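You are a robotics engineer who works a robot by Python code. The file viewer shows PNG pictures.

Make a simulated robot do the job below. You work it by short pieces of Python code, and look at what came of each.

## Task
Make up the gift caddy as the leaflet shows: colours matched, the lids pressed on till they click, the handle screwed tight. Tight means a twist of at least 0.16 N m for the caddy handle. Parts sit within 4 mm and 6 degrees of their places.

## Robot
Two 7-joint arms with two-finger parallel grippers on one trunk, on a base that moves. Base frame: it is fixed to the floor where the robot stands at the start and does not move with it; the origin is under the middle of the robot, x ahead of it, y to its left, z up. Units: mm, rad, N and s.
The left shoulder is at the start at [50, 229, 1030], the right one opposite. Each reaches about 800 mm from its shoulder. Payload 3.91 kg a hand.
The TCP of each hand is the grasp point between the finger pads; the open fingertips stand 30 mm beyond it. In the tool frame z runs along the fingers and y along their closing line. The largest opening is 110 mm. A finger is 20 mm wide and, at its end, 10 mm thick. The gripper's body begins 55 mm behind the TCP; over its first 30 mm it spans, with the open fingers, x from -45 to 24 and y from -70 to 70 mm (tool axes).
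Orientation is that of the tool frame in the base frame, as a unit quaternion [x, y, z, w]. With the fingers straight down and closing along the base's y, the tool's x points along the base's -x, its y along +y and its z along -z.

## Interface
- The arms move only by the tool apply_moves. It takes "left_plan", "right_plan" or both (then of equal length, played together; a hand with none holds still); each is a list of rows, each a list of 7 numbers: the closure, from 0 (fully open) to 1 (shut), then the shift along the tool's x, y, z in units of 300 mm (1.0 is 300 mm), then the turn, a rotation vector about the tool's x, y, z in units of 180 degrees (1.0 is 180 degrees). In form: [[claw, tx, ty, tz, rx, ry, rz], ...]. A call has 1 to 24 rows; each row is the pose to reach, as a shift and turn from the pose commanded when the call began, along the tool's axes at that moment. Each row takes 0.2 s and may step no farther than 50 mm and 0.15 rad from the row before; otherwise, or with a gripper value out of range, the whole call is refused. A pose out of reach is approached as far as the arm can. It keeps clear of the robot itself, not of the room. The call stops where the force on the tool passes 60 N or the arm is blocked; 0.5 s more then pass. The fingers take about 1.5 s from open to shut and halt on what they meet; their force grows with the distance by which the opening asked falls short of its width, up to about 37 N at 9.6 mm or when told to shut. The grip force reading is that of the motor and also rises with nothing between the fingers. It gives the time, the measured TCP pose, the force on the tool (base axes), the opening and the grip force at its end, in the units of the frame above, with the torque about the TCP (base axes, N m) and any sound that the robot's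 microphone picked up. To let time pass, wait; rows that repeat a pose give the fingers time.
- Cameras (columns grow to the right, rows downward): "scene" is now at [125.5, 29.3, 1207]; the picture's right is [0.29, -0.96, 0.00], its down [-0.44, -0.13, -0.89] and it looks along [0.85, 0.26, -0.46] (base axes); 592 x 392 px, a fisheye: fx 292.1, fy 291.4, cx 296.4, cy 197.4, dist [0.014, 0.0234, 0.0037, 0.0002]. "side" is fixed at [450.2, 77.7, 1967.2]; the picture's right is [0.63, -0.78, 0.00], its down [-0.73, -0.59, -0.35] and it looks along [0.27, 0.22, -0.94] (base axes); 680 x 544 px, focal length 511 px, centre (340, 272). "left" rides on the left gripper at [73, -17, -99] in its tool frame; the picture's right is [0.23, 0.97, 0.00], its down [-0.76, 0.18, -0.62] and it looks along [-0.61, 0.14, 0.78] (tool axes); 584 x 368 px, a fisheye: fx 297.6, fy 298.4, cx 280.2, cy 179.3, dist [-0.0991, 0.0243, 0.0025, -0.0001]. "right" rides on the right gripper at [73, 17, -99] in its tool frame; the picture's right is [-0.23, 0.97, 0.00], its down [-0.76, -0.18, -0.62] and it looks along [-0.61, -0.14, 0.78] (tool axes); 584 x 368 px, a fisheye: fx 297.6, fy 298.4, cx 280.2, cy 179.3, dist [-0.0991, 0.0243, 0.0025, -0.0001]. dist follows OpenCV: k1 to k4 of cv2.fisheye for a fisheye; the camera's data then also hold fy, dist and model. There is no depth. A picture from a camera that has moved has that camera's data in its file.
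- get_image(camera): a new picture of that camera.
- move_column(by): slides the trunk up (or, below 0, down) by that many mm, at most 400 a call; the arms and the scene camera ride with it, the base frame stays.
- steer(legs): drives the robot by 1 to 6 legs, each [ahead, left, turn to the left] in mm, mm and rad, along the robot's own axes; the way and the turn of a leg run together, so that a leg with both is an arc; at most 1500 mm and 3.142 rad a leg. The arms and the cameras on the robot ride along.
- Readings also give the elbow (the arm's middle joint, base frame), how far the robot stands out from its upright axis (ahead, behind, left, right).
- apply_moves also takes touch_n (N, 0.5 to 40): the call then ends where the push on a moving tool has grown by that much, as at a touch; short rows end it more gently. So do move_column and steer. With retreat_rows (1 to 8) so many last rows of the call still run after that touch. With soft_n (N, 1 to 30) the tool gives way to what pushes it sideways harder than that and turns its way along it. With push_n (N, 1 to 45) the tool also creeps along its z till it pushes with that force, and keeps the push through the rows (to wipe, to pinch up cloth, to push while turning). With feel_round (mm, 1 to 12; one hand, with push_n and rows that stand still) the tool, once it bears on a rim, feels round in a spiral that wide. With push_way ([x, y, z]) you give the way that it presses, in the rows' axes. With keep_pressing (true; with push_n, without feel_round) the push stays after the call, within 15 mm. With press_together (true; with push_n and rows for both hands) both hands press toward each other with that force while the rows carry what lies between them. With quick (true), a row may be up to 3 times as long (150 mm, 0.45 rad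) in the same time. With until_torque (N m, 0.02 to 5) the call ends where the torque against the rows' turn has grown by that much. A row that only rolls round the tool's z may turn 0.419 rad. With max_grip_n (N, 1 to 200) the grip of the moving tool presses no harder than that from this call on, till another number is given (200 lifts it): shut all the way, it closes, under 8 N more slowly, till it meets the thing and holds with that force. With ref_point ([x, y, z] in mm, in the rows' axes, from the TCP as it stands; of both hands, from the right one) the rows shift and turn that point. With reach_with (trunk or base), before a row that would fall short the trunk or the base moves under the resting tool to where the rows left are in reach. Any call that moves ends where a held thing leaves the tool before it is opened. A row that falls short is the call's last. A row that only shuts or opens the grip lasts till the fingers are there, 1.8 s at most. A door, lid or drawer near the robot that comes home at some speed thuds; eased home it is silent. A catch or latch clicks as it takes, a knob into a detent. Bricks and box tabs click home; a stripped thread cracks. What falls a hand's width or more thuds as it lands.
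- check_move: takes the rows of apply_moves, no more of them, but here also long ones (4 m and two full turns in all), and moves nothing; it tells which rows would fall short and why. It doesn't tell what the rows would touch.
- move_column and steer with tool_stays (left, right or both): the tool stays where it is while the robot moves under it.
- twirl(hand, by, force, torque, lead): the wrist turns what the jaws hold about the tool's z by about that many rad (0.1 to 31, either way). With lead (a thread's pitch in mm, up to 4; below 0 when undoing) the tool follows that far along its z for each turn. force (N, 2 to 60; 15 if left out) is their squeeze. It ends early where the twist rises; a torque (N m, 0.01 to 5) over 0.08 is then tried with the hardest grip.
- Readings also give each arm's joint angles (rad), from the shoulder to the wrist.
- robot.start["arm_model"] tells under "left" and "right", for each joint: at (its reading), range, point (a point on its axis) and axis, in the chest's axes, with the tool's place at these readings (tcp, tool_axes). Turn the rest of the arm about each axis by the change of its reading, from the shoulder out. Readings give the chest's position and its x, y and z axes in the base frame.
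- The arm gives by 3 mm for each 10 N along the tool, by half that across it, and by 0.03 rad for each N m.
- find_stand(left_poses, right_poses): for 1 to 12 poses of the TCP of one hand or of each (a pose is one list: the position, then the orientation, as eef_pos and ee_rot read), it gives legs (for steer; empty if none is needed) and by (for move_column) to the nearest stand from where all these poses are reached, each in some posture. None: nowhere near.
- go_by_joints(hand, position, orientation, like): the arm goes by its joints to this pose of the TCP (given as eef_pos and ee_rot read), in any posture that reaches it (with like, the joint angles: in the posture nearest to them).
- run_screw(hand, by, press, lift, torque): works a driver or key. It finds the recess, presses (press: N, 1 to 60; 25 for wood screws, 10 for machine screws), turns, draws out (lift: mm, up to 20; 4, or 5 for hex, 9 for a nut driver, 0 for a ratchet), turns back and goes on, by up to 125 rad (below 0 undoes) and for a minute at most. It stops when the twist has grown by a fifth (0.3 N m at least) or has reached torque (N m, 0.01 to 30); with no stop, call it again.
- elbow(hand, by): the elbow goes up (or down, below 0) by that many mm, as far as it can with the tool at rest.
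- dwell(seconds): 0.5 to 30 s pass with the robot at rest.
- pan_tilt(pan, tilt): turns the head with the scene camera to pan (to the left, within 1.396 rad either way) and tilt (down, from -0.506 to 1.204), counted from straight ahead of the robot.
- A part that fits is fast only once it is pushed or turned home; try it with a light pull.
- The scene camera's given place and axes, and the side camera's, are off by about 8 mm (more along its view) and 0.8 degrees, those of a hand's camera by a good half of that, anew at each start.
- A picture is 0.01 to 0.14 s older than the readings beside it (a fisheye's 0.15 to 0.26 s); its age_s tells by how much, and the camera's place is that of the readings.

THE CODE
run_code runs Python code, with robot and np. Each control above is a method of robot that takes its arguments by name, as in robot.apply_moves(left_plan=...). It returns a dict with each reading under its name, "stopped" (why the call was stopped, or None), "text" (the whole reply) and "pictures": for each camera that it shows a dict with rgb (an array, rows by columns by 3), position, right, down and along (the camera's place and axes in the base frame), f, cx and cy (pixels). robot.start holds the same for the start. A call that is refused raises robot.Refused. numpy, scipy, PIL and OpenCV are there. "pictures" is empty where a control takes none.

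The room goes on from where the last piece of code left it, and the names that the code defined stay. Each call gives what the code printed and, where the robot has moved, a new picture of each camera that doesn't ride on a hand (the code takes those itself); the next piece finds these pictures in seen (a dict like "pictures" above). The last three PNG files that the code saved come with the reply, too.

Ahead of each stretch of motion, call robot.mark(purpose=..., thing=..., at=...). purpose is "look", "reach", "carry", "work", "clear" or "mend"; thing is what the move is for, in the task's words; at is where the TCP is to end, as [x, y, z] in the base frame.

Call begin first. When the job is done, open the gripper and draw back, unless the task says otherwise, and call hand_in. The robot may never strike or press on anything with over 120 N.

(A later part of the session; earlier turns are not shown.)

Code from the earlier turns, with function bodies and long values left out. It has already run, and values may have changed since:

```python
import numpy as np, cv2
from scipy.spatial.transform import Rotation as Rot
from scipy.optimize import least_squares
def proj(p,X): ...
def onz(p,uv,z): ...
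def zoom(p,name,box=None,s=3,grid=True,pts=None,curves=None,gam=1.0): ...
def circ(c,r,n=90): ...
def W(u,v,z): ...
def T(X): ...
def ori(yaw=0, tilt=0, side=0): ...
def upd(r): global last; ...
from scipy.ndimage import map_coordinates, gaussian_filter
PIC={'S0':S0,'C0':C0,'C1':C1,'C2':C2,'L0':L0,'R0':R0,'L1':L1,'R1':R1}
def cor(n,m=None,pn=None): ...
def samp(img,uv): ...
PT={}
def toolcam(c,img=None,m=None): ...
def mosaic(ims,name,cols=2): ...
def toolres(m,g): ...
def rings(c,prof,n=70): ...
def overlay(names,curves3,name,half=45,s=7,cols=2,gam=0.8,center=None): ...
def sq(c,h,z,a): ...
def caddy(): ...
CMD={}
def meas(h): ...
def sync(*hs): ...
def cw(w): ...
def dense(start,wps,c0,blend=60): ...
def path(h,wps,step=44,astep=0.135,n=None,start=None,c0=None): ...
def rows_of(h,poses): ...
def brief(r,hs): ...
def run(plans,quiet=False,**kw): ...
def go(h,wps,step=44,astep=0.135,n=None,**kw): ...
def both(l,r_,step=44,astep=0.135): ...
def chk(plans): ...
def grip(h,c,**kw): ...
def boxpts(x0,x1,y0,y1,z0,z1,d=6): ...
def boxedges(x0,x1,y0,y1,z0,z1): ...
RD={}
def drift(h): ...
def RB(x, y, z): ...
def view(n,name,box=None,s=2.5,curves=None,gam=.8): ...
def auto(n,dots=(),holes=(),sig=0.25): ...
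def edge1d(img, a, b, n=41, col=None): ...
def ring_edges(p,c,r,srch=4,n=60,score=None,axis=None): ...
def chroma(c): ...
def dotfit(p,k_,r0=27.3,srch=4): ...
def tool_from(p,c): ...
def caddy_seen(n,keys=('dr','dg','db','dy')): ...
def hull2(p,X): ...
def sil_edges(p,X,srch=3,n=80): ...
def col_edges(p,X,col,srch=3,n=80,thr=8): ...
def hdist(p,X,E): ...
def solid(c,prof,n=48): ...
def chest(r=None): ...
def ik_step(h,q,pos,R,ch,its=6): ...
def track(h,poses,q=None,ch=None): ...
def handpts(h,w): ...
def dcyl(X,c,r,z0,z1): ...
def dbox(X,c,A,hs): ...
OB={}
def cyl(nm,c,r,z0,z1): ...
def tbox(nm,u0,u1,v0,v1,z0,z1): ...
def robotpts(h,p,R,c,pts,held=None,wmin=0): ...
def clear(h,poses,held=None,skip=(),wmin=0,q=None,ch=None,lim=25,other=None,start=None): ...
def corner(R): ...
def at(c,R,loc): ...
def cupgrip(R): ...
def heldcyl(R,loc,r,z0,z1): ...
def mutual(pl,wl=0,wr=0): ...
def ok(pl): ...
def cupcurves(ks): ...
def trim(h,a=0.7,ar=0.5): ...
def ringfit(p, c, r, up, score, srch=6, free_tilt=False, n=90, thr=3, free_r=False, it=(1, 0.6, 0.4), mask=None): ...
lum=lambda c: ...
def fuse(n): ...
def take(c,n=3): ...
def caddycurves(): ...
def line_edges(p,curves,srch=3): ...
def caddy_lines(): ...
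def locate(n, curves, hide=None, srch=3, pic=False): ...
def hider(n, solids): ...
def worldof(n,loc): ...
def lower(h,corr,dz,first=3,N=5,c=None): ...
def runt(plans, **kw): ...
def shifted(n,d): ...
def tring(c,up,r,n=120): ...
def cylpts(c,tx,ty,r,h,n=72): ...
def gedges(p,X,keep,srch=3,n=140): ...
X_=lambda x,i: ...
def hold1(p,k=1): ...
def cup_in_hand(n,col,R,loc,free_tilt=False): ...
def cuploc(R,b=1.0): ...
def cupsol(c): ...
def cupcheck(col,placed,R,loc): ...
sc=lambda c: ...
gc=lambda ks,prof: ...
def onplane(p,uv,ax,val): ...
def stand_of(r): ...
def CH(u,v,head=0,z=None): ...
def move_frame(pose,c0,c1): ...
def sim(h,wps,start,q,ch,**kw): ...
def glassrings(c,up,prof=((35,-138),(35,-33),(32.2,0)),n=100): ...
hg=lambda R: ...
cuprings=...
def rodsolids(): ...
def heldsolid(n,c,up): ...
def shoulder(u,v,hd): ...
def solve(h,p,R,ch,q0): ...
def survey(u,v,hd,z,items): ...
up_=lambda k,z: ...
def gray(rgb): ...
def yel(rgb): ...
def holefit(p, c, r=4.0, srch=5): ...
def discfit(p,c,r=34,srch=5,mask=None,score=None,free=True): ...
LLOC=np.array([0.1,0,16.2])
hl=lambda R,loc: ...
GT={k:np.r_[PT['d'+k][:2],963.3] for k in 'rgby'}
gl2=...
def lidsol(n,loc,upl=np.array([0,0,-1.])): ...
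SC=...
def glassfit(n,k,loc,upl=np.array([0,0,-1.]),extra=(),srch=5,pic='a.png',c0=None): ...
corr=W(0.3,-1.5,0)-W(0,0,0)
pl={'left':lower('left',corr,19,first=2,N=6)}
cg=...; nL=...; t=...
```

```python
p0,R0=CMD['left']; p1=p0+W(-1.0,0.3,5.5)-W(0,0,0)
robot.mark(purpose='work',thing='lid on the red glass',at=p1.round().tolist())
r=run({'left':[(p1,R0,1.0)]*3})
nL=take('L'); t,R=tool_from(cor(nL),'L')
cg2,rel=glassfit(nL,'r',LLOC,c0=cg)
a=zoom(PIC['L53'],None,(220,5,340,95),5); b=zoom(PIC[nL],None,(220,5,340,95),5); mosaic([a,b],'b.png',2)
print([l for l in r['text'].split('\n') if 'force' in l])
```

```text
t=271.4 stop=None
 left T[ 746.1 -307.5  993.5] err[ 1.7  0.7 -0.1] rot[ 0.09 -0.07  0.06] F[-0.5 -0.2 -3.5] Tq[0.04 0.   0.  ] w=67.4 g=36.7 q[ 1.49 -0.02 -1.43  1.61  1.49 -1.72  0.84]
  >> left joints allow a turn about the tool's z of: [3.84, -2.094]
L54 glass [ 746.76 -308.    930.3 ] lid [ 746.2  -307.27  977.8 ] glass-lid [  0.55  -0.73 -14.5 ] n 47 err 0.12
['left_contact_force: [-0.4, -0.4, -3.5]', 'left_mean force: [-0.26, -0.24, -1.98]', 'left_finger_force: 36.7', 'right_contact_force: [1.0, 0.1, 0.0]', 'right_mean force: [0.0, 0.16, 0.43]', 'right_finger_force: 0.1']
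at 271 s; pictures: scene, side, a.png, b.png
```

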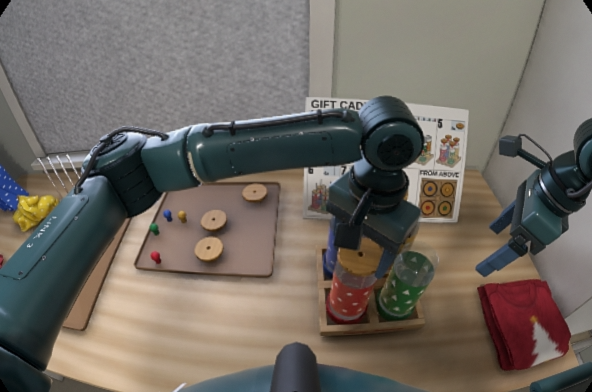

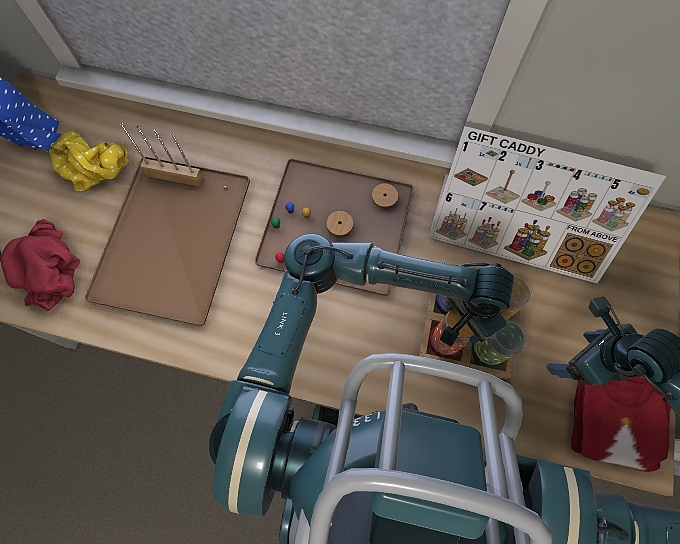

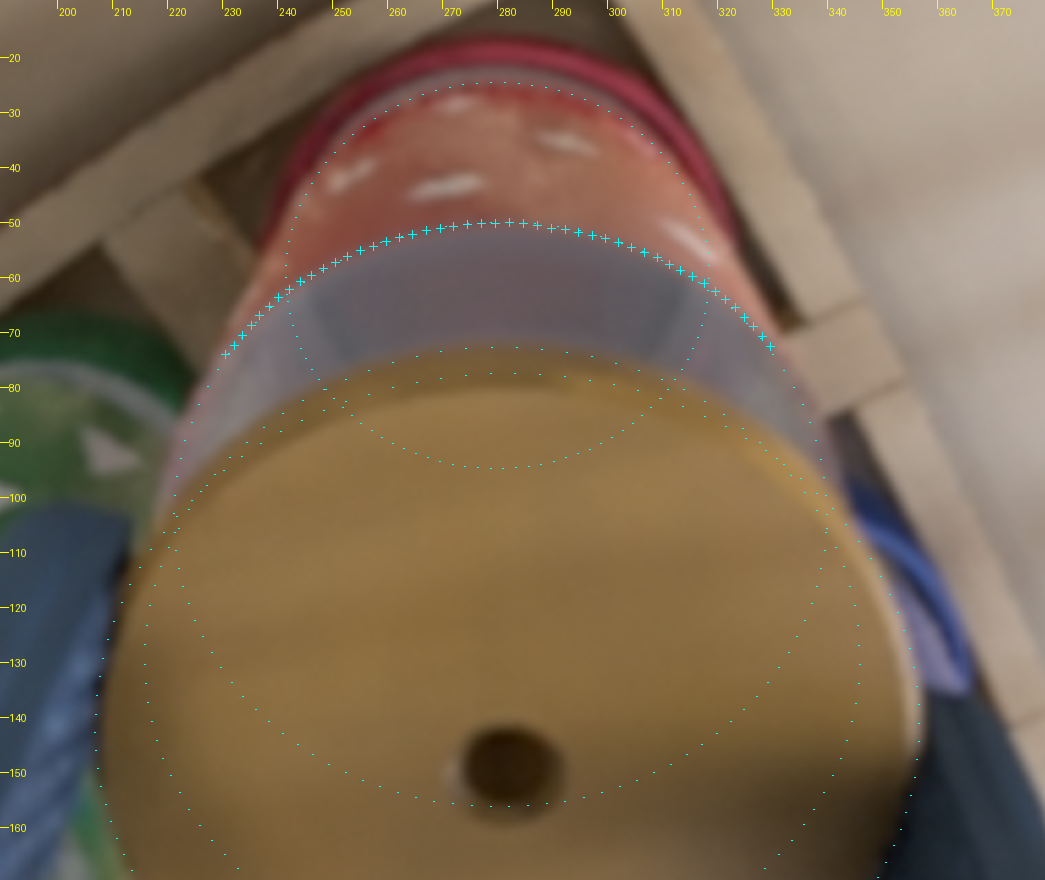

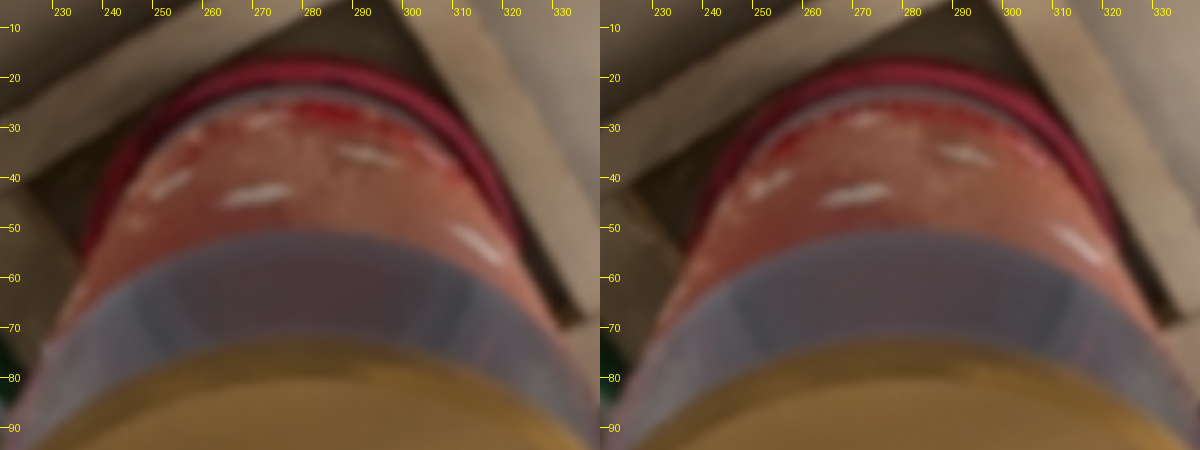

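```python
allsol=[solid(PT['d'+k][:2],[(40,800),(40,818),(36,965)]) for k in 'rgby']
d=locate(nL,caddy_lines(),hider(nL,rodsolids()+[lidsol(nL,LLOC)]+allsol),srch=4)
off=PT['dr']+d-(t+R@LLOC); print('cell-lid',T(off).round(2))
corr=0.6*off
pl={'left':lower('left',corr,7.5,first=2,N=3)}
r=runt(pl,touch_n=4)
nL=take('L'); t,R=tool_from(cor(nL),'L')
d=locate(nL,caddy_lines(),hider(nL,rodsolids()+[lidsol(nL,LLOC)]+allsol),srch=4)
print('lid',T(t+R@LLOC).round(2),'cell-lid',T(PT['dr']+d-(t+R@LLOC)).round(2))
view(nL,'a.png',(170,0,400,190),4.5,[c+d for c in cuprings()]+[c+d for c in caddy_lines()])
```

```text
L54 shift [-0.48  0.51  2.79] 49 of 62
cell-lid [  -2.7     0.89 -182.68]
t=272.8 stop=stopped in row 3 (left hand): the force on the tool changed by as much as was asked; the commanded pose now lies on the row's line, as far along as the tool got
 left T[ 743.2 -308.   988.9] err[ 0.4 -0.3  2.8] rot[ 0.09 -0.07  0.06] F[-0.5 -0.3 -0.7] Tq[ 0.02 -0.01  0.01] w=67.4 g=36.9 q[ 1.48 -0.02 -1.44  1.61  1.48 -1.71  0.84]
  >> left joints allow a turn about the tool's z of: [3.84, -2.094]
  >> stopped in row 3 (left hand): the force on the tool changed by as much as was asked; the commanded pose now lies on the row's line, as far along as the tool got
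L55 shift [-0.17  0.39  1.56] 52 of 66
lid [ 743.62 -307.46  973.4 ] cell-lid [   0.2     0.95 -179.51]
at 273 s; pictures: scene, side, a.png
```

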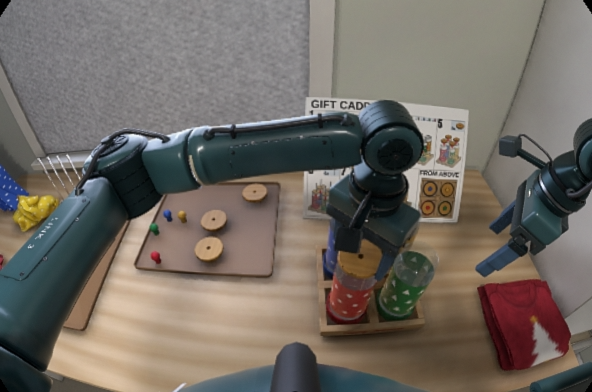

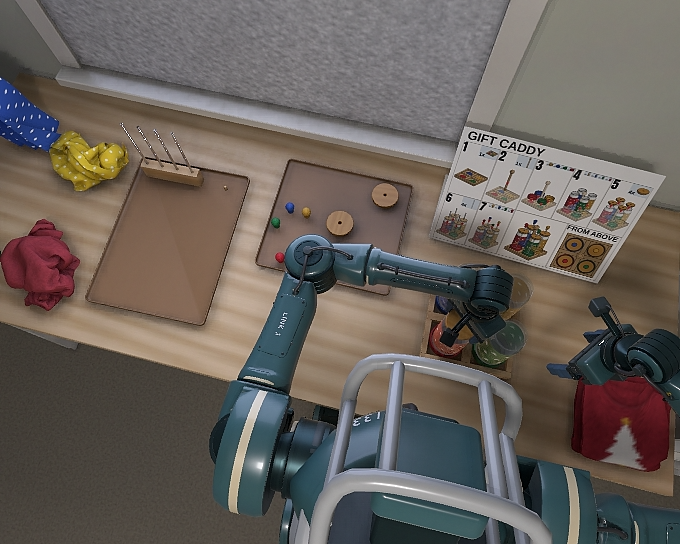

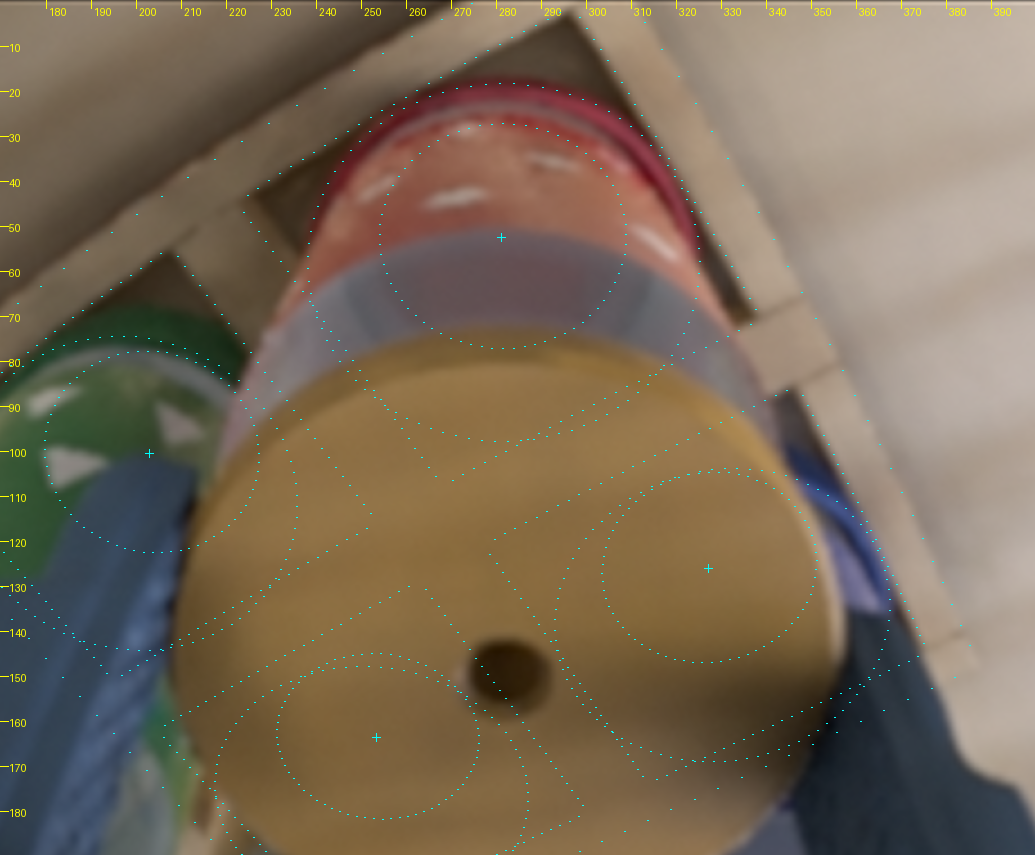

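```python
def leave(h,up,w):
    p0,R0=CMD[h]; return p0,R0,[(p0+[0,0,up],R0,cw(w),14)]
cyl('gr',PT['dr'][:2],35.3,795,973)
p0,R0,wl=leave('left',34,80)
Rl=ori(-120,0)
pre=np.r_[PT['la'][:2],858]
wl+=[(W(800,-170,1005),ori(-75,0),cw(80),70),(pre,Rl,cw(78),0)]
pl={'left':path('left',wl,c0=cw(80),astep=.145)}
clear('left',pl['left'])
if ok(pl):
    robot.mark(purpose='clear',thing='lid on the red glass',at=(p0+[0,0,34]).round().tolist())
    grip('left',cw(80)); assert last['left_width']>76
    robot.mark(purpose='reach',thing='second lid',at=np.r_[PT['la'][:2],816].round().tolist())
    run(pl)
    nL=take('L'); nC=take('C'); p=cor(nL)
    h,rh,e=holefit(p,PT['la']); c,r_,e2,E=discfit(p,PT['la']-[0,0,1]); t,R=tool_from(p,'L')
    print(T(h).round(2),rh,T(c).round(2),r_,e2,'tool',T(t).round(2),'cmd',T(CMD['left'][0]).round(2))
    zoom(p,'a.png',(140,0,420,220),4,pts=E,curves=[proj(p,circ(h,rh))])
    view(nC,'b.png',(300,180,450,340),6,[circ(np.r_[PT[k][:2],930.3],35) for k in('dr','dg','db','dy')]+[circ(np.r_[PT['dr'][:2],972],34)])
```

```text
left 12 rows; ik err 0.0 q [ 1.29  0.68 -1.51  1.49  1.36 -1.43 -1.28] limit margin [1.44 0.38 1.05 0.73 1.32 0.25 1.73] elbow [ 676.  197. 1094.]
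    [(3.4, 'finger', 'gr', 0)]
every row is in reach
t=273.3 stop=None
 left T[ 743.2 -308.   988.9] err[ 0.4 -0.3 -0.1] rot[ 0.09 -0.07  0.06] F[-0.1  0.7 -0.2] Tq[ 0.03 -0.    0.05] w=80.4 g=0.1 q[ 1.48 -0.02 -1.44  1.61  1.48 -1.71  0.84]
  >> left joints allow a turn about the tool's z of: [3.84, -2.094]
t=276.1 stop=None
 left T[893.1  -3.2 857.5] err[ 0.6  2.9 -0.5] rot[-0.19 -0.18 -0.03] F[-0.9 -0.   0. ] Tq[-0.02  0.02 -0.01] w=78.4 g=0.1 q[ 1.27  0.68 -1.49  1.48  1.35 -1.43 -1.29]
  >> left joints allow a turn about the tool's z of: [1.745, -4.363]
[892.87  -3.43 800.68] 3.712418928852176 [892.68  -3.86 799.68] 34.33486136061329 0.11432475552462051 tool [893.42  -3.67 857.88] cmd [892.47  -6.12 858.  ]
at 276 s; pictures: scene, side, a.png, b.png
```

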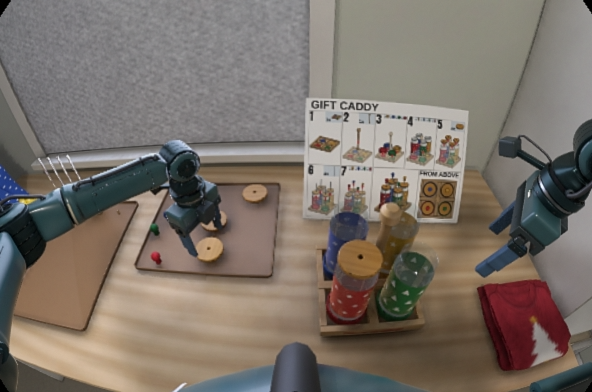

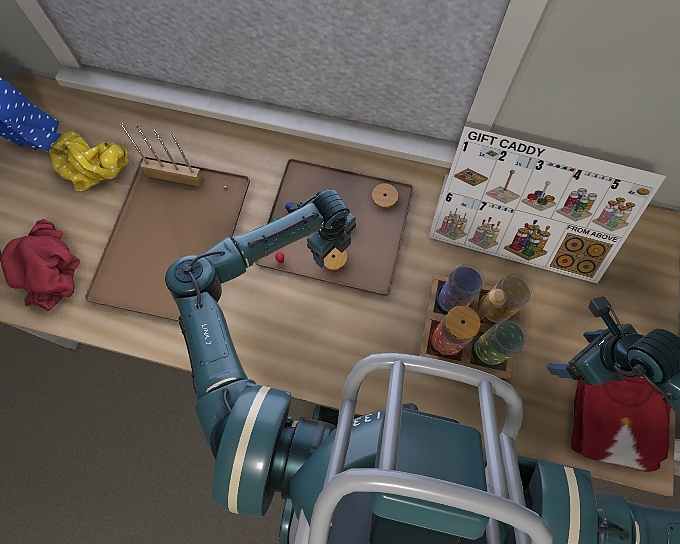

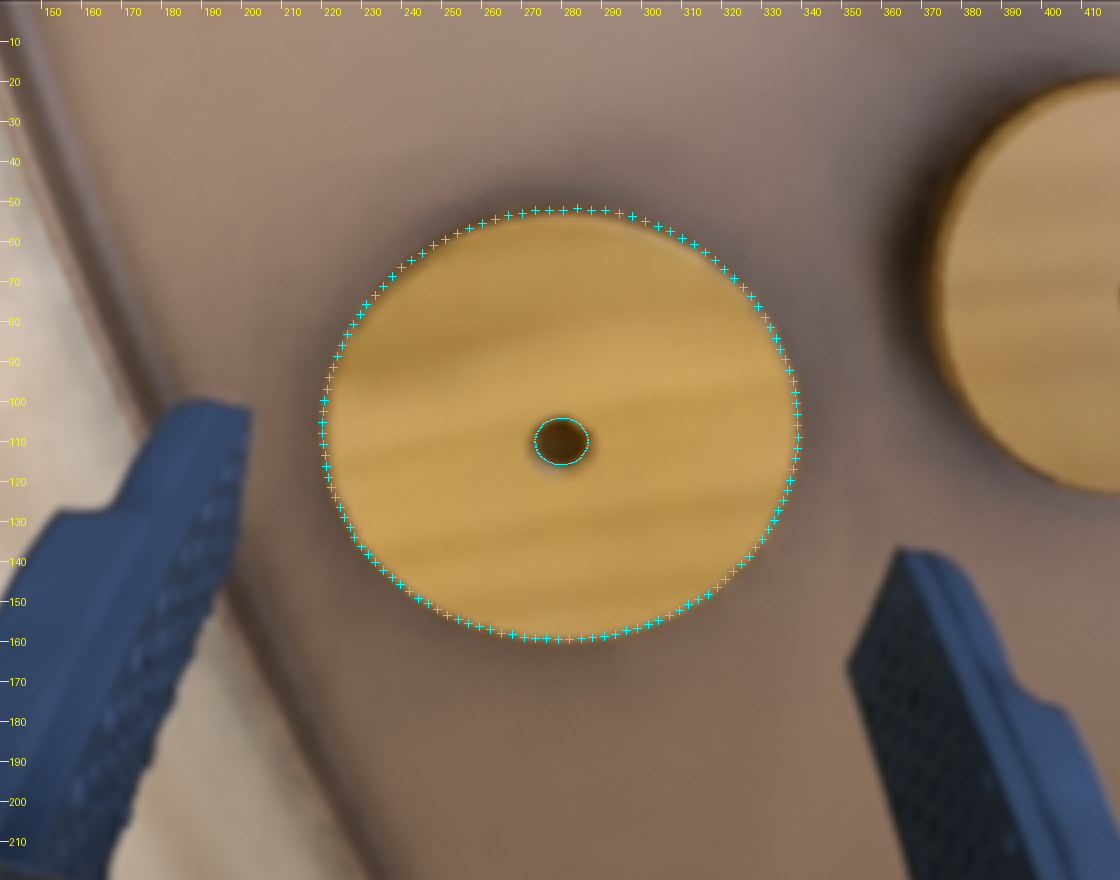

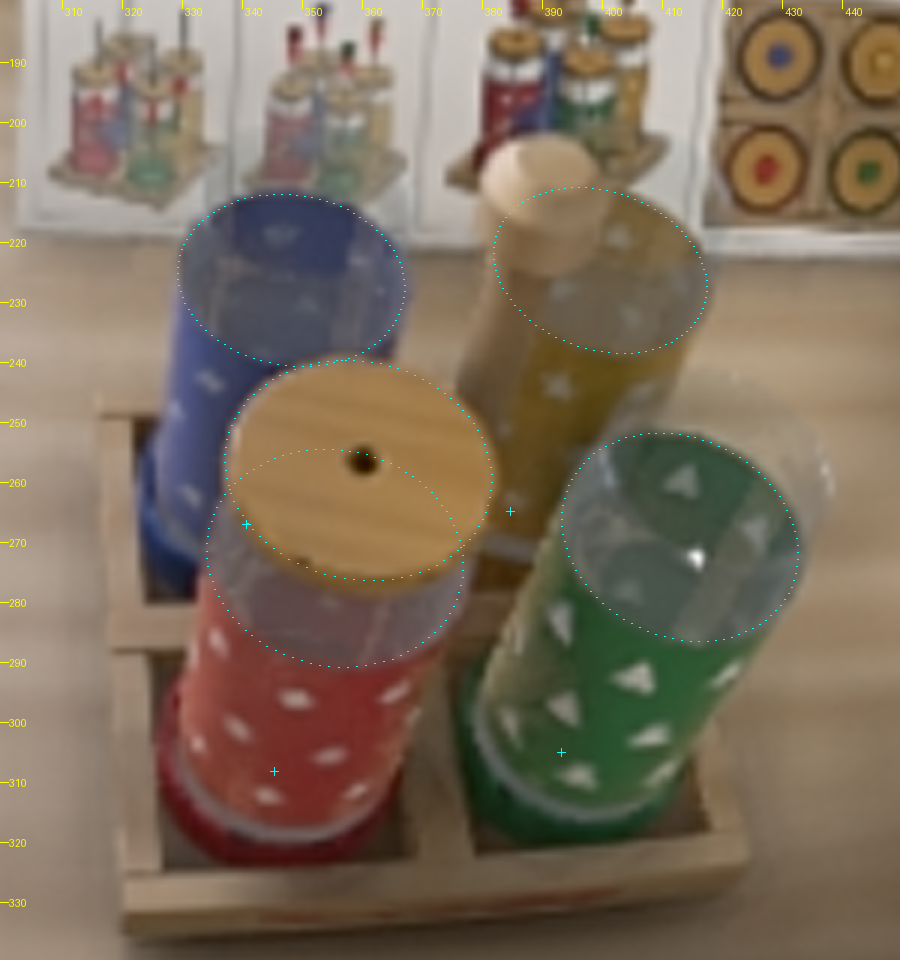

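```python
def picklid(c,t,R,z=816.3):
    g=np.r_[(CMD['left'][0]+(c-t)*0.7)[:2],z]
    pl={'left':path('left',[(g,R,cw(77),0)],step=18)}
    assert ok(pl)
    r=run(pl); assert not r['stopped']
    r=run({'left':[(g,R,1.0)]},max_grip_n=200); assert 65<last['left_width']<70
    n=take('L'); p=cor(n); t,R_=tool_from(p,'L')
    h2,rh,e=holefit(p,t+R_@[0,0,16.2]); loc=R_.T@(h2-t); print('hole in tool',loc.round(2),rh,e)
    return n,loc
nL,loc=picklid(c,t,Rl)
LLOC=np.r_[loc[0]-0.6,loc[1]*0.5,16.2]
tc=toolcam('L',PIC[nL]); zoom(tc,'c.png',(170,40,400,230),4,curves=[proj(tc,tring(LLOC,np.array([0,0,-1.]),34))])
OB.pop('la',None)
hov=at(GT['b']+[0,0,15.7+9],Rl,LLOC); p1=CMD['left'][0]
wl=[(p1+[0,0,45],Rl,1.0,25),(W(860,-190,1015),Rl,1.0,60),(hov+W(2,12,8)-W(0,0,0),Rl,1.0,10),(hov,Rl,1.0,0)]
pl={'left':path('left',wl,step=40)}
clear('left',pl['left'],hl(Rl,LLOC),wmin=68)
if abs(loc[0])<2.5 and ok(pl):
    robot.mark(purpose='carry',thing='lid for the blue glass',at=(hov-[0,0,17]).round().tolist())
    r=run(pl)
    nL=take('L'); cg,rel=glassfit(nL,'b',LLOC)
```

```text
every row is in reach
t=277.4 stop=None
 left T[892.2  -4.5 815.5] err[ 0.2  1.8 -0.8] rot[-0.19 -0.18  0.14] F[-1.2 -0.4 -0.5] Tq[0.01 0.04 0.  ] w=77.6 g=0.0 q[ 1.22  0.66 -1.54  1.42  1.32 -1.35 -1.3 ]
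  >> left joints allow a turn about the tool's z of: [1.571, -4.363]
t=278.3 stop=None
 left T[892.3  -4.3 815.6] err[ 0.3  2.  -0.7] rot[-0.19 -0.18  0.14] F[-0.9  1.   0.3] Tq[-0.02 -0.01  0.02] w=67.5 g=36.9 q[ 1.22  0.66 -1.54  1.42  1.32 -1.35 -1.3 ]
  >> left joints allow a turn about the tool's z of: [1.571, -4.363]
hole in tool [-0.39 -0.24 16.2 ] 3.672951250749065 0.0581945285628398
left 12 rows; ik err 0.0 q [ 1.55 -0.08 -1.43  1.2   1.5  -1.69 -0.82] limit margin [1.41 0.32 1.03 0.95 1.34 0.29 1.71] elbow [ 738.  -27. 1160.]
    [(8.0, 'held', 'gb', 11), (8.3, 'held', 'table', 0), (10.2, 'finger', 'gb', 11), (10.5, 'finger', 'table', 0), (15.7, 'finger', 'lc', 0), (23.0, 'held', 'lc', 0), (23.1, 'finger', 'gr', 11)]
every row is in reach
t=281.2 stop=None
 left T[ 844.  -307.  1003.2] err[-0.6 -0.5 -1. ] rot[-0.15 -0.29  0.14] F[ 0.2 -0.2 -0.6] Tq[0.01 0.   0.02] w=67.5 g=35.9 q[ 1.55 -0.08 -1.43  1.2   1.5  -1.69 -0.82]
  >> left joints allow a turn about the tool's z of: [2.094, -3.84]
L58 glass [ 844.48 -306.68  930.3 ] lid [ 844.4  -307.29  986.99] glass-lid [  0.08   0.62 -23.69] n 37 err 0.04
at 281 s; pictures: scene, side, c.png, a.png
```

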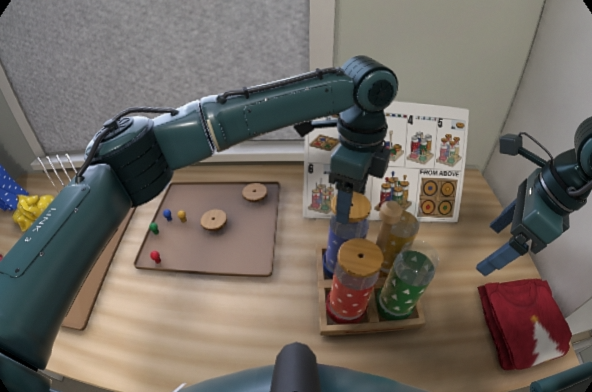

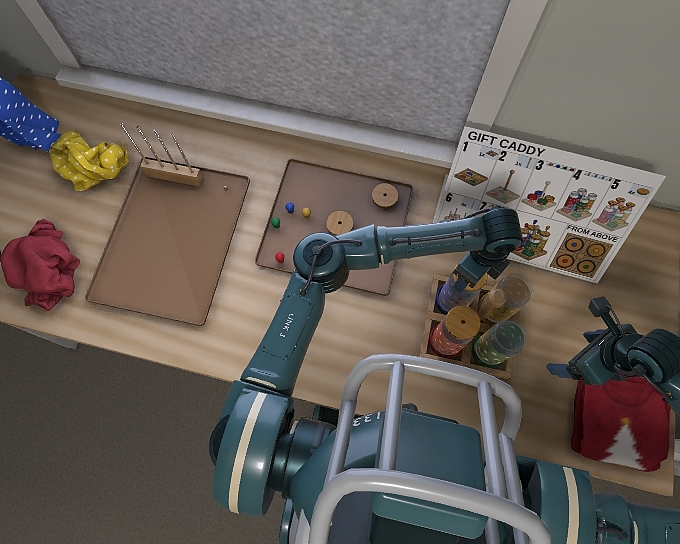

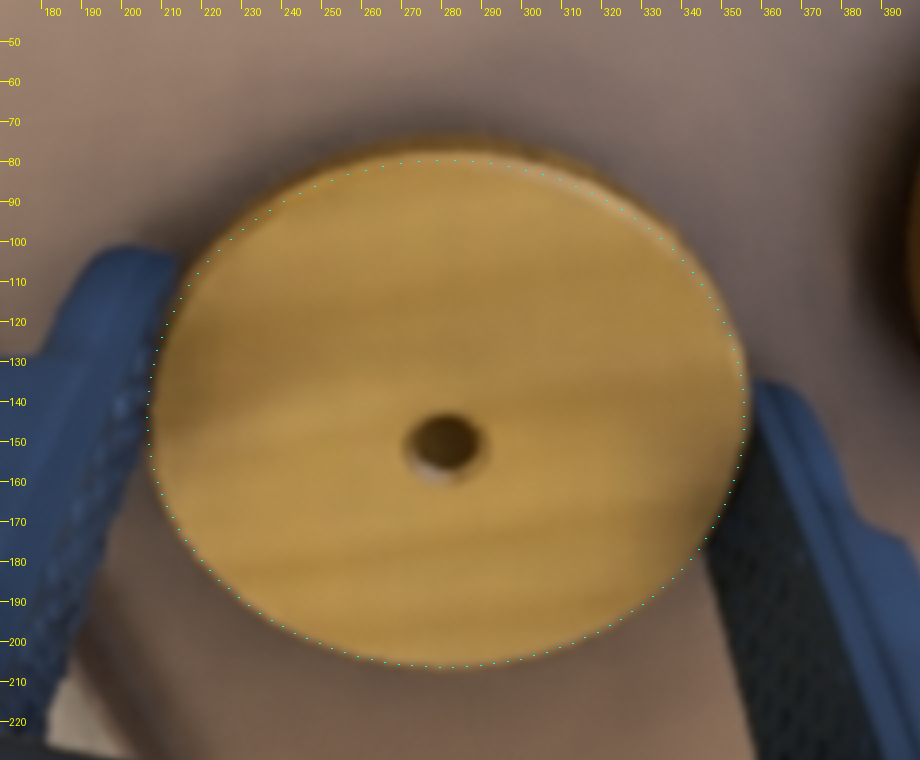

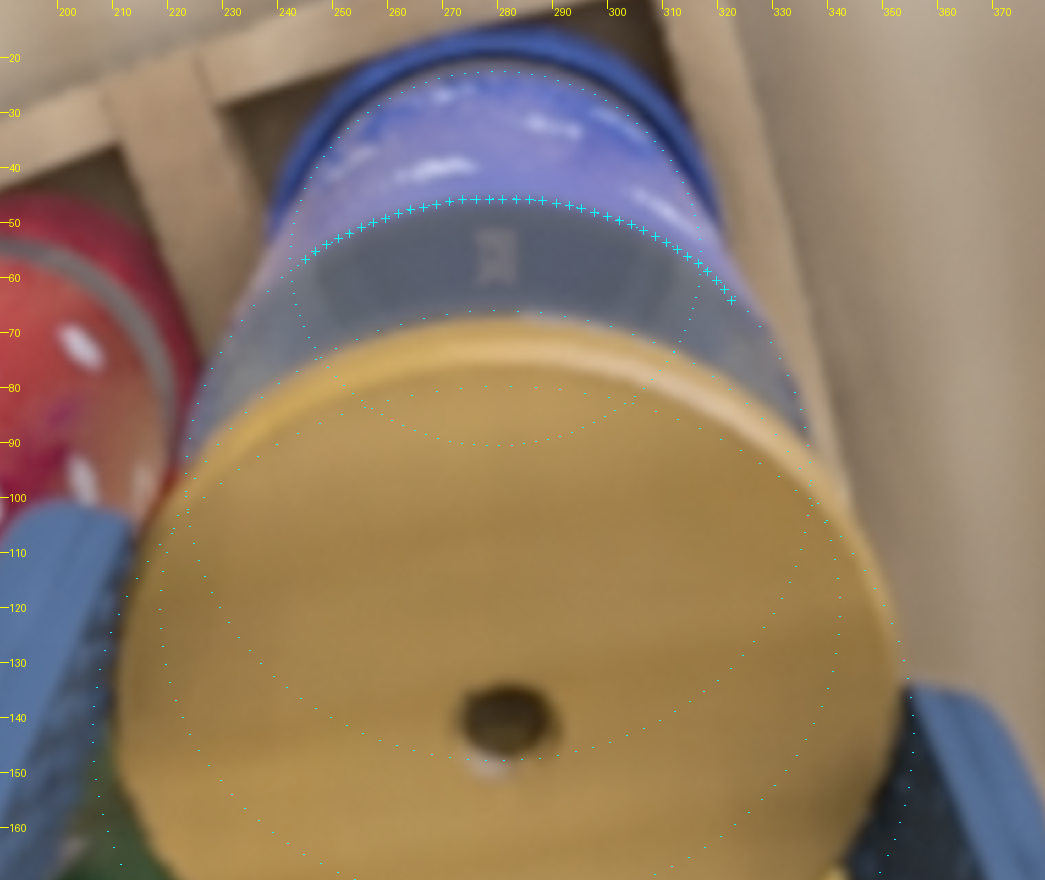

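```python
nL2=take('L'); nC=take('C'); nR=take('R')
tc=toolcam('L',PIC[nL2]); upv=np.array([0,0,-1.])
a=zoom(toolcam('L',PIC['L57']),None,(170,40,400,230),3.2)
b=zoom(tc,None,(170,40,400,230),3.2,curves=[proj(tc,tring(np.array([-1,0,23.]),upv,34))])
mosaic([a,b],'a.png',2)
t,R=tool_from(cor(nL2),'L')
view(nC,'b.png',(315,170,395,250),12,[circ(t+R@[-1,0,23],34)])
print(last['left_width'],last['left_finger_force'],last['left_contact_force'])
```

```text
67.5 35.9 [0.3, -0.1, -0.6]
at 281 s; pictures: a.png, b.png
```

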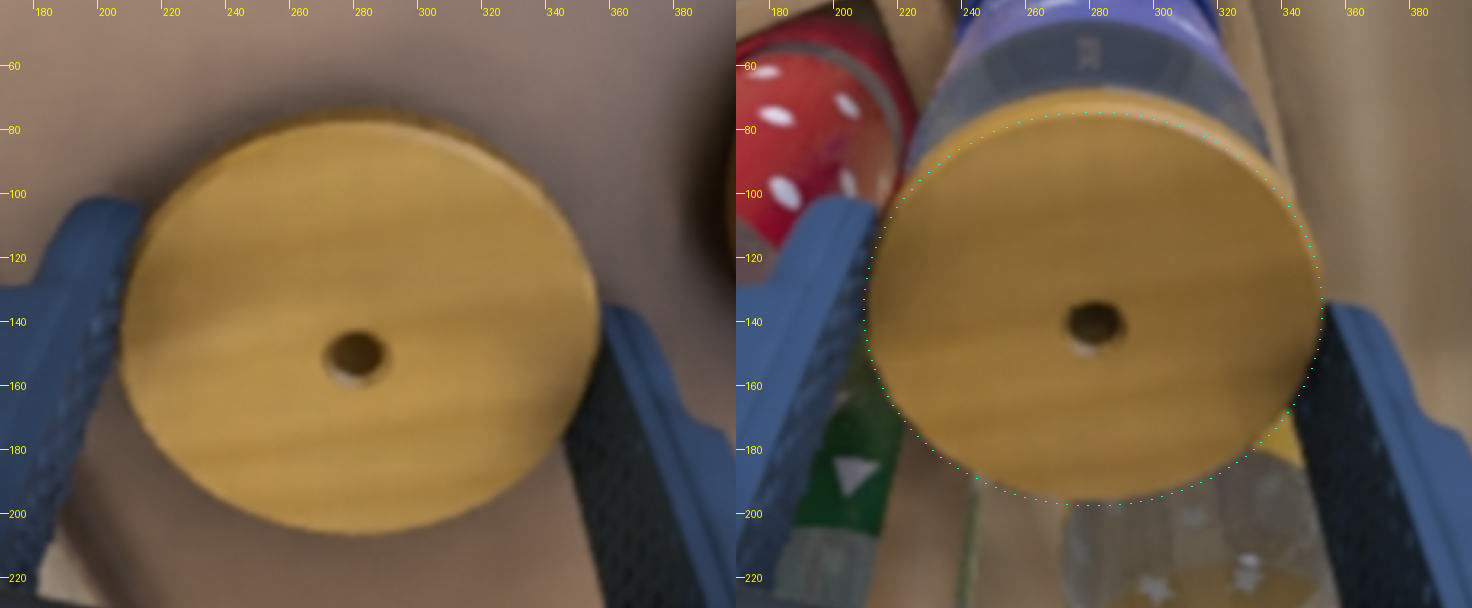

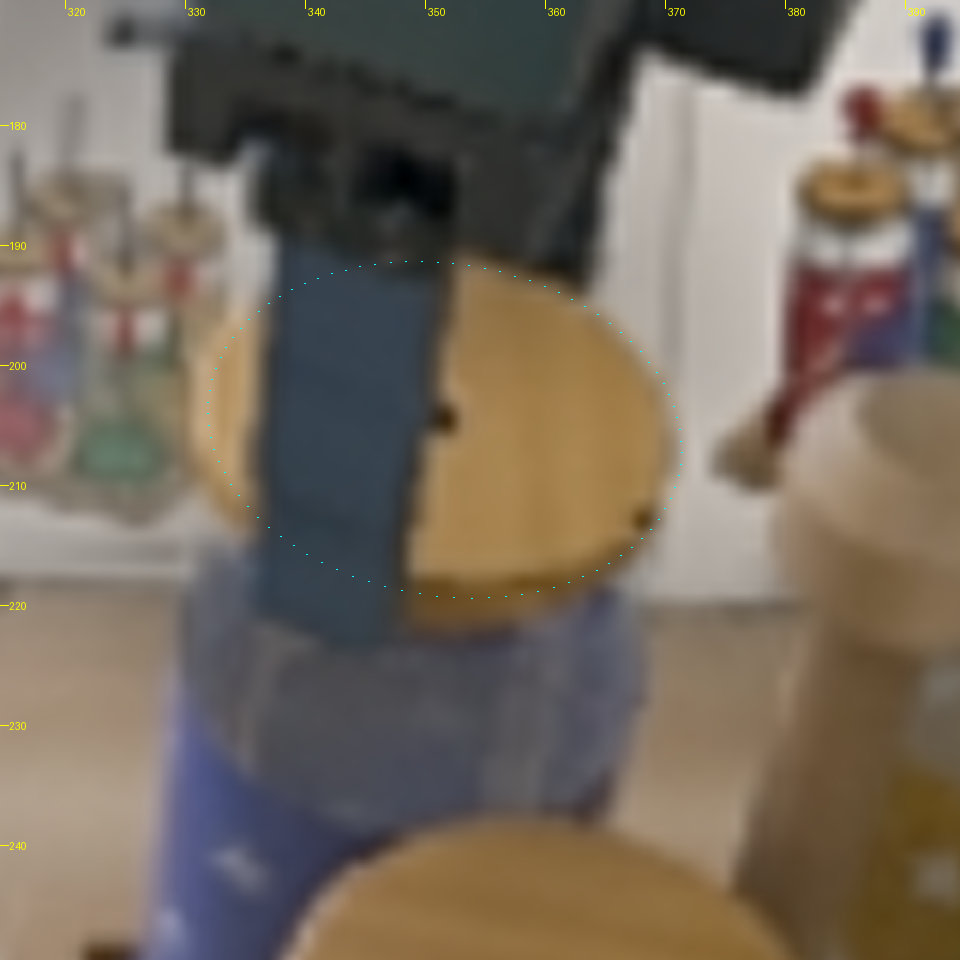

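```python
def lidpose(n,x0,prof=((33.0,0),(34,-1.2),(34,-8)),pic=None,tilt0=0.0,free=True):
    tc=toolcam('L',PIC[n]); w=RD[n]['left_width']
    def upof(x): return Rot.from_rotvec([x[3],x[4],0]).as_matrix()@np.array([0,0,-1.])
    def outline(x):
        u_=upof(x); uv=np.vstack([proj(tc,tring(x[:3]+dz*u_,u_,r_,240)) for r_,dz in prof])
        c=proj(tc,x[None,:3])[0]; a=np.arctan2(uv[:,1]-c0[1],uv[:,0]-c0[0]); rr=np.linalg.norm(uv-c0,axis=1); out=[]
        for j in range(len(prof)):
            aa,r2=a[j*240:(j+1)*240],rr[j*240:(j+1)*240]; out.append(np.interp(ang,aa,r2,period=2*np.pi))
        return np.max(out,0)
    x=np.r_[x0,0,tilt0]; c0=proj(tc,x[None,:3])[0]; ang=np.radians(np.r_[np.arange(-180,-20,3),np.arange(50,180,3)]); D=np.c_[np.cos(ang),np.sin(ang)]
    for sr in(6,3):
        r0=outline(x); s=np.arange(-sr-2,sr+2.01,.25); P=c0+D[:,None]*(r0[:,None]+s)[...,None]
        col=gaussian_filter(samp(tc['rgb'],P),(0,2,0)); sc=yel(col)/(col.mean(-1)+25); g=-np.gradient(sc,axis=1)
        j=np.argmax(g[:,8:-8],1)+8; re=r0+s[j]; gg=g[np.arange(len(j)),j]; m=gg>0.35*np.median(gg)
        hc,rh,e=holefit(dict(tc,position=tc['position']*[1,-1,-1],**{k:tc[k]*[1,-1,-1] for k in('right','down','along')}),x[:3]*[1,-1,-1]); huv=proj(tc,(hc*[1,-1,-1])[None])[0]
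        f=lambda y:np.r_[(outline(y)-re)[m],3*(proj(tc,(y[:3]-0.9*upof(y))[None])[0]-huv),y[3]/0.01,(y[4]-tilt0)/(0.3 if free else 1e-4)]
        S=least_squares(f,x,loss='cauchy',f_scale=0.5,x_scale=[1,1,1,.02,.02]); x=S.x
    print(n,'lid at',x[:3].round(2),'tilt deg',np.degrees(x[3:]).round(1),'err %.2f'%np.median(abs(S.fun[:-4])),'hole res',(S.fun[-4:-2]/3).round(2))
    if pic: zoom(tc,pic,(170,40,400,230),4.5,pts=(c0+D*re[:,None])[m],curves=[c0+D*outline(x)[:,None]])
    return x[:3],upof(x)
lidpose('L51',[0,0,16.2]); lidpose('L52',[0,0,16.2]); lidpose('L57',[-1,0,16.2]); loc,upl=lidpose(nL2,[-0.5,0,23],pic='a.png')
```

```text
L51 lid at [ 0.53 -0.6  13.96] tilt deg [-0.3  1.3] err 0.26 hole res [-1.08  1.28]
L52 lid at [ 0.41  0.09 14.59] tilt deg [0.  0.8] err 0.31 hole res [-0.03  0.8 ]
L57 lid at [ 0.43 -0.18 12.58] tilt deg [1.1 0.8] err 0.24 hole res [0.57 1.87]
L59 lid at [ 0.87 -0.29 20.56] tilt deg [1.5 0.6] err 0.27 hole res [0.01 0.98]
at 281 s; pictures: a.png
```

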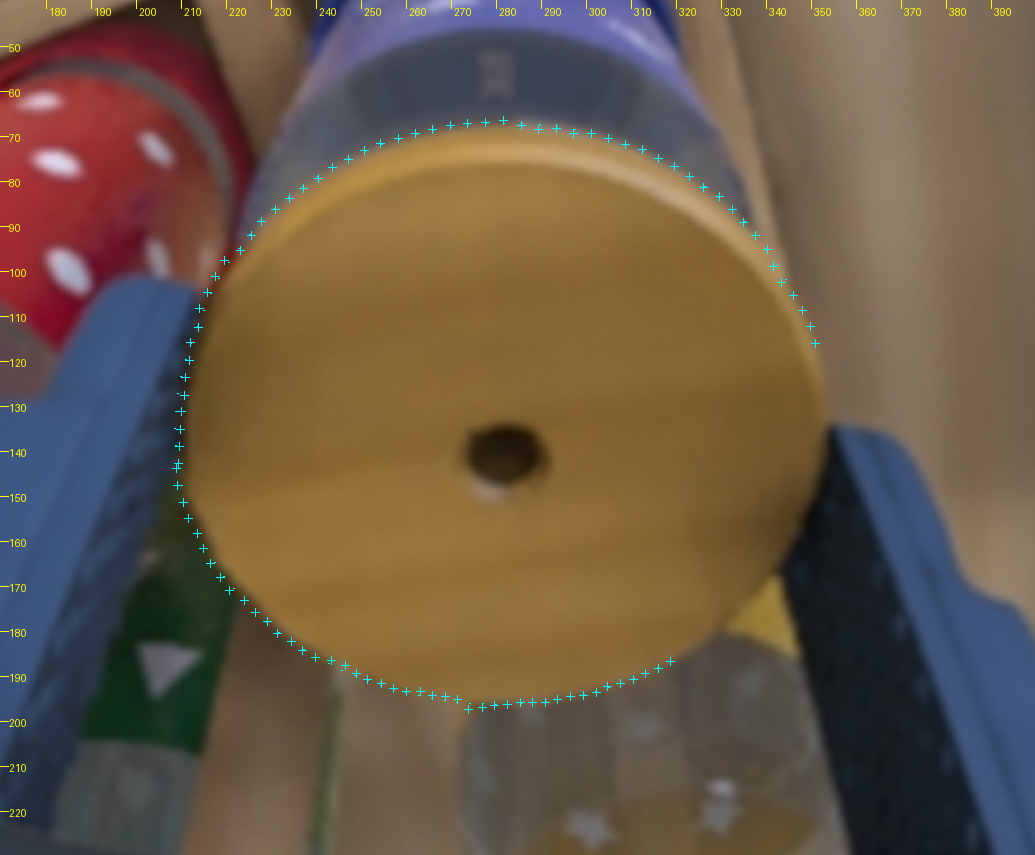

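```python
LLOC=np.array([0.3,-0.2,22.5])
corr=W(-0.6,-0.4,0)-W(0,0,0)
pl={'left':lower('left',corr,12.5,first=2.5,N=4)}
robot.mark(purpose='work',thing='lid on the blue glass',at=(pl['left'][-1][0]+[0,0,3]).round().tolist())
r=runt(pl,touch_n=8)
nL=take('L'); loc,upl=lidpose(nL,LLOC)
cg,rel=glassfit(nL,'b',LLOC,c0=cg)
```

```text
t=282.8 stop=stopped in row 4 (left hand): the force on the tool changed by as much as was asked; the commanded pose now lies on the row's line, as far along as the tool got
 left T[ 843.4 -306.1  995.3] err[-0.6  0.8  3.6] rot[-0.15 -0.29  0.05] F[-0.8 -0.2  0.8] Tq[-0.04 -0.02 -0.02] w=67.5 g=36.4 q[ 1.53 -0.07 -1.44  1.21  1.48 -1.68 -0.82]
  >> left joints allow a turn about the tool's z of: [2.094, -3.84]
  >> heard: snap
  >> stopped in row 4 (left hand): the force on the tool changed by as much as was asked; the commanded pose now lies on the row's line, as far along as the tool got
L60 lid at [ 0.71 -0.14 21.78] tilt deg [ 1.4 -1.7] err 0.26 hole res [0.12 0.12]
L60 glass [ 843.39 -306.57  930.3 ] lid [ 843.63 -306.13  974.04] glass-lid [ -0.24  -0.44 -10.74] n 37 err 0.04
at 283 s; pictures: scene, side, a.png
```

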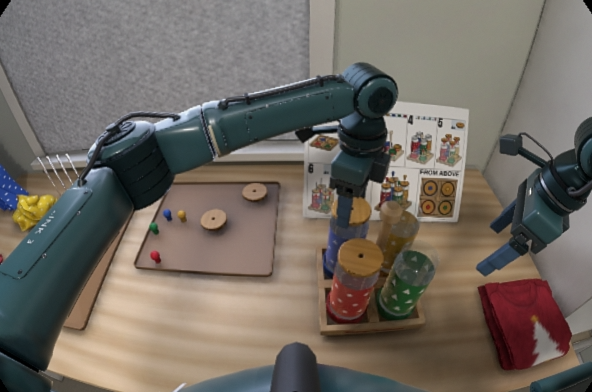

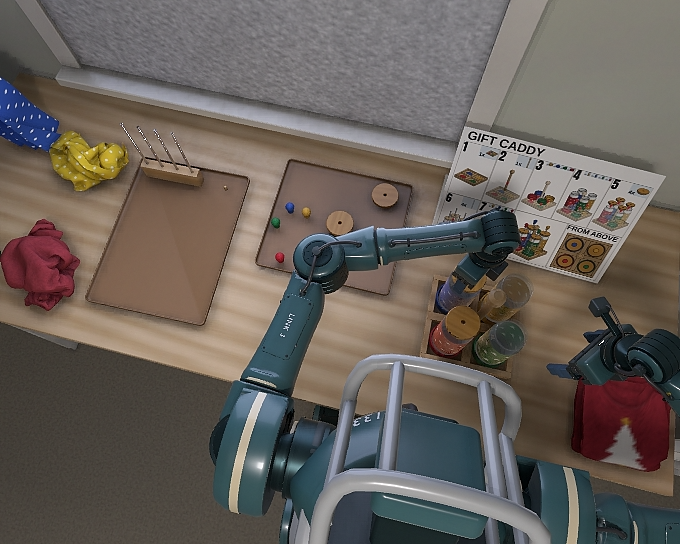

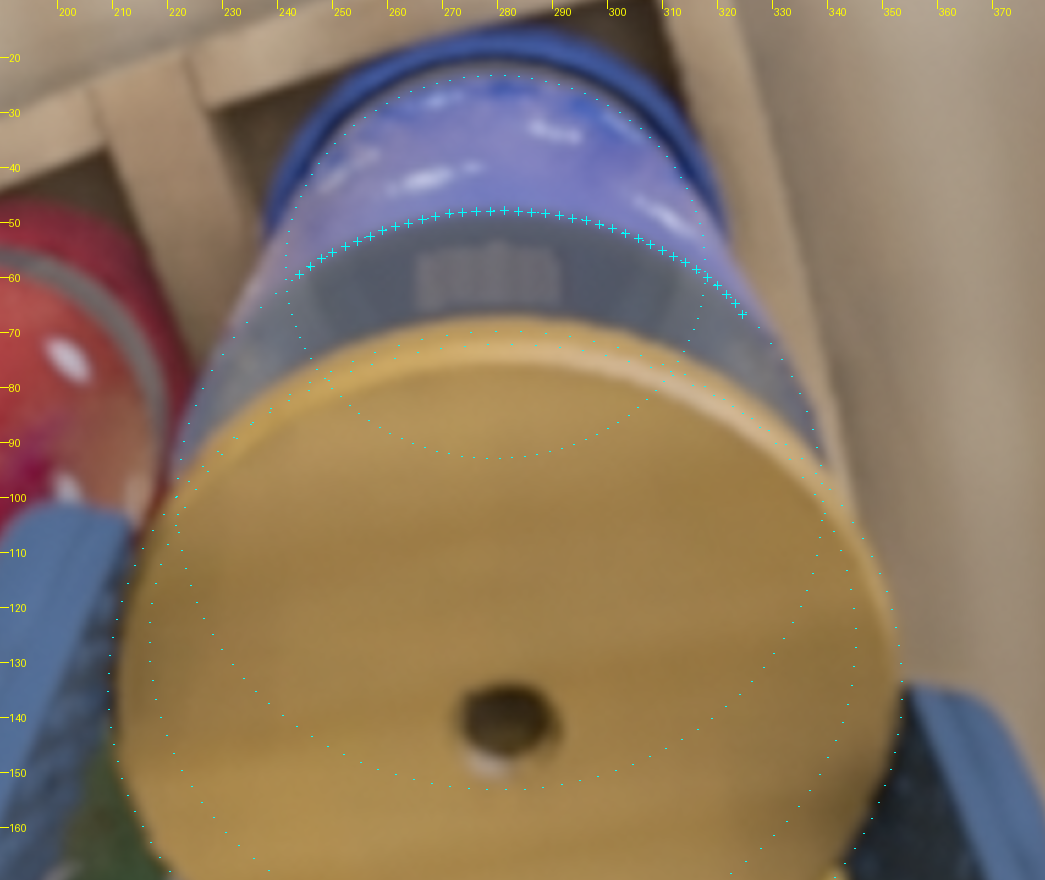

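```python
def pullcheck(k,loc,upl=np.array([0,0,-1.])):
    n0=list(PIC)[-1] if list(PIC)[-1][0]=='L' else take('L')
    p0,R0=CMD['left']; p1=p0+[0,0,5.5]
    r=run({'left':[(p1,R0,1.0)]*3}); n=take('L'); t,R=tool_from(cor(n),'L')
    print('mean force',r['left_mean force'])
    a,b=[gray(PIC[x]['rgb'])[28:75,250:312] for x in(n0,n)]
    sh=cv2.phaseCorrelate(a-a.mean(),b-b.mean(),cv2.createHanningWindow(a.shape[::-1],cv2.CV_64F)); print('glass moved in the picture by',np.round(sh[0],2))
    mosaic([zoom(PIC[x],None,(200,5,360,125),4) for x in(n0,n)],'b.png',2)
    d=locate(n,caddy_lines(),hider(n,rodsolids()+[lidsol(n,loc,upl)]+allsol),srch=4)
    off=PT['d'+k]+d-(t+R@loc); print('cell-lid',T(off).round(2))
    return r,off
def setdown(k,loc,off,upl=np.array([0,0,-1.])):
    corr=np.clip(0.5*off,-1.5,1.5)
    r=runt({'left':lower('left',corr,7.5,first=2,N=3)},touch_n=4)
    n=take('L'); t,R=tool_from(cor(n),'L')
    d=locate(n,caddy_lines(),hider(n,rodsolids()+[lidsol(n,loc,upl)]+allsol),srch=4)
    print('lid',T(t+R@loc).round(2),'cell-lid',T(PT['d'+k]+d-(t+R@loc)).round(2))
    view(n,'a.png',(170,0,400,190),4.5,[c+d for c in cuprings()]+[c+d for c in caddy_lines()])
    return r
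r,off=pullcheck('b',LLOC)
if r['left_mean force'][2]<-1.2: setdown('b',LLOC,off)
```

```text
t=283.5 stop=None
 left T[ 844.4 -304.9 1000.8] err[ 0.4  2.  -1. ] rot[-0.08 -0.14  0.14] F[-0.1  0.  -2.9] Tq[0.01 0.   0.  ] w=67.5 g=36.6 q[ 1.54 -0.07 -1.43  1.21  1.49 -1.69 -0.82]
  >> left joints allow a turn about the tool's z of: [2.094, -3.84]
mean force [-0.33, -0.58, -2.05]
glass moved in the picture by [-0.04  0.02]
L61 shift [0.14 0.91 1.97] 64 of 78
cell-lid [  -0.26   -1.42 -184.13]
t=284.4 stop=None
 left T[ 845.2 -307.2  996.6] err[1.3 0.4 2.3] rot[-0.08 -0.14  0.14] F[0.  0.1 2.6] Tq[-0.01 -0.    0.02] w=67.5 g=36.9 q[ 1.53 -0.08 -1.44  1.2   1.48 -1.68 -0.82]
  >> left joints allow a turn about the tool's z of: [2.094, -3.84]
L62 shift [0.3  0.81 1.76] 60 of 69
lid [ 844.67 -306.71  974.27] cell-lid [  -0.39    0.22 -180.2 ]
at 284 s; pictures: scene, side, b.png, a.png
```

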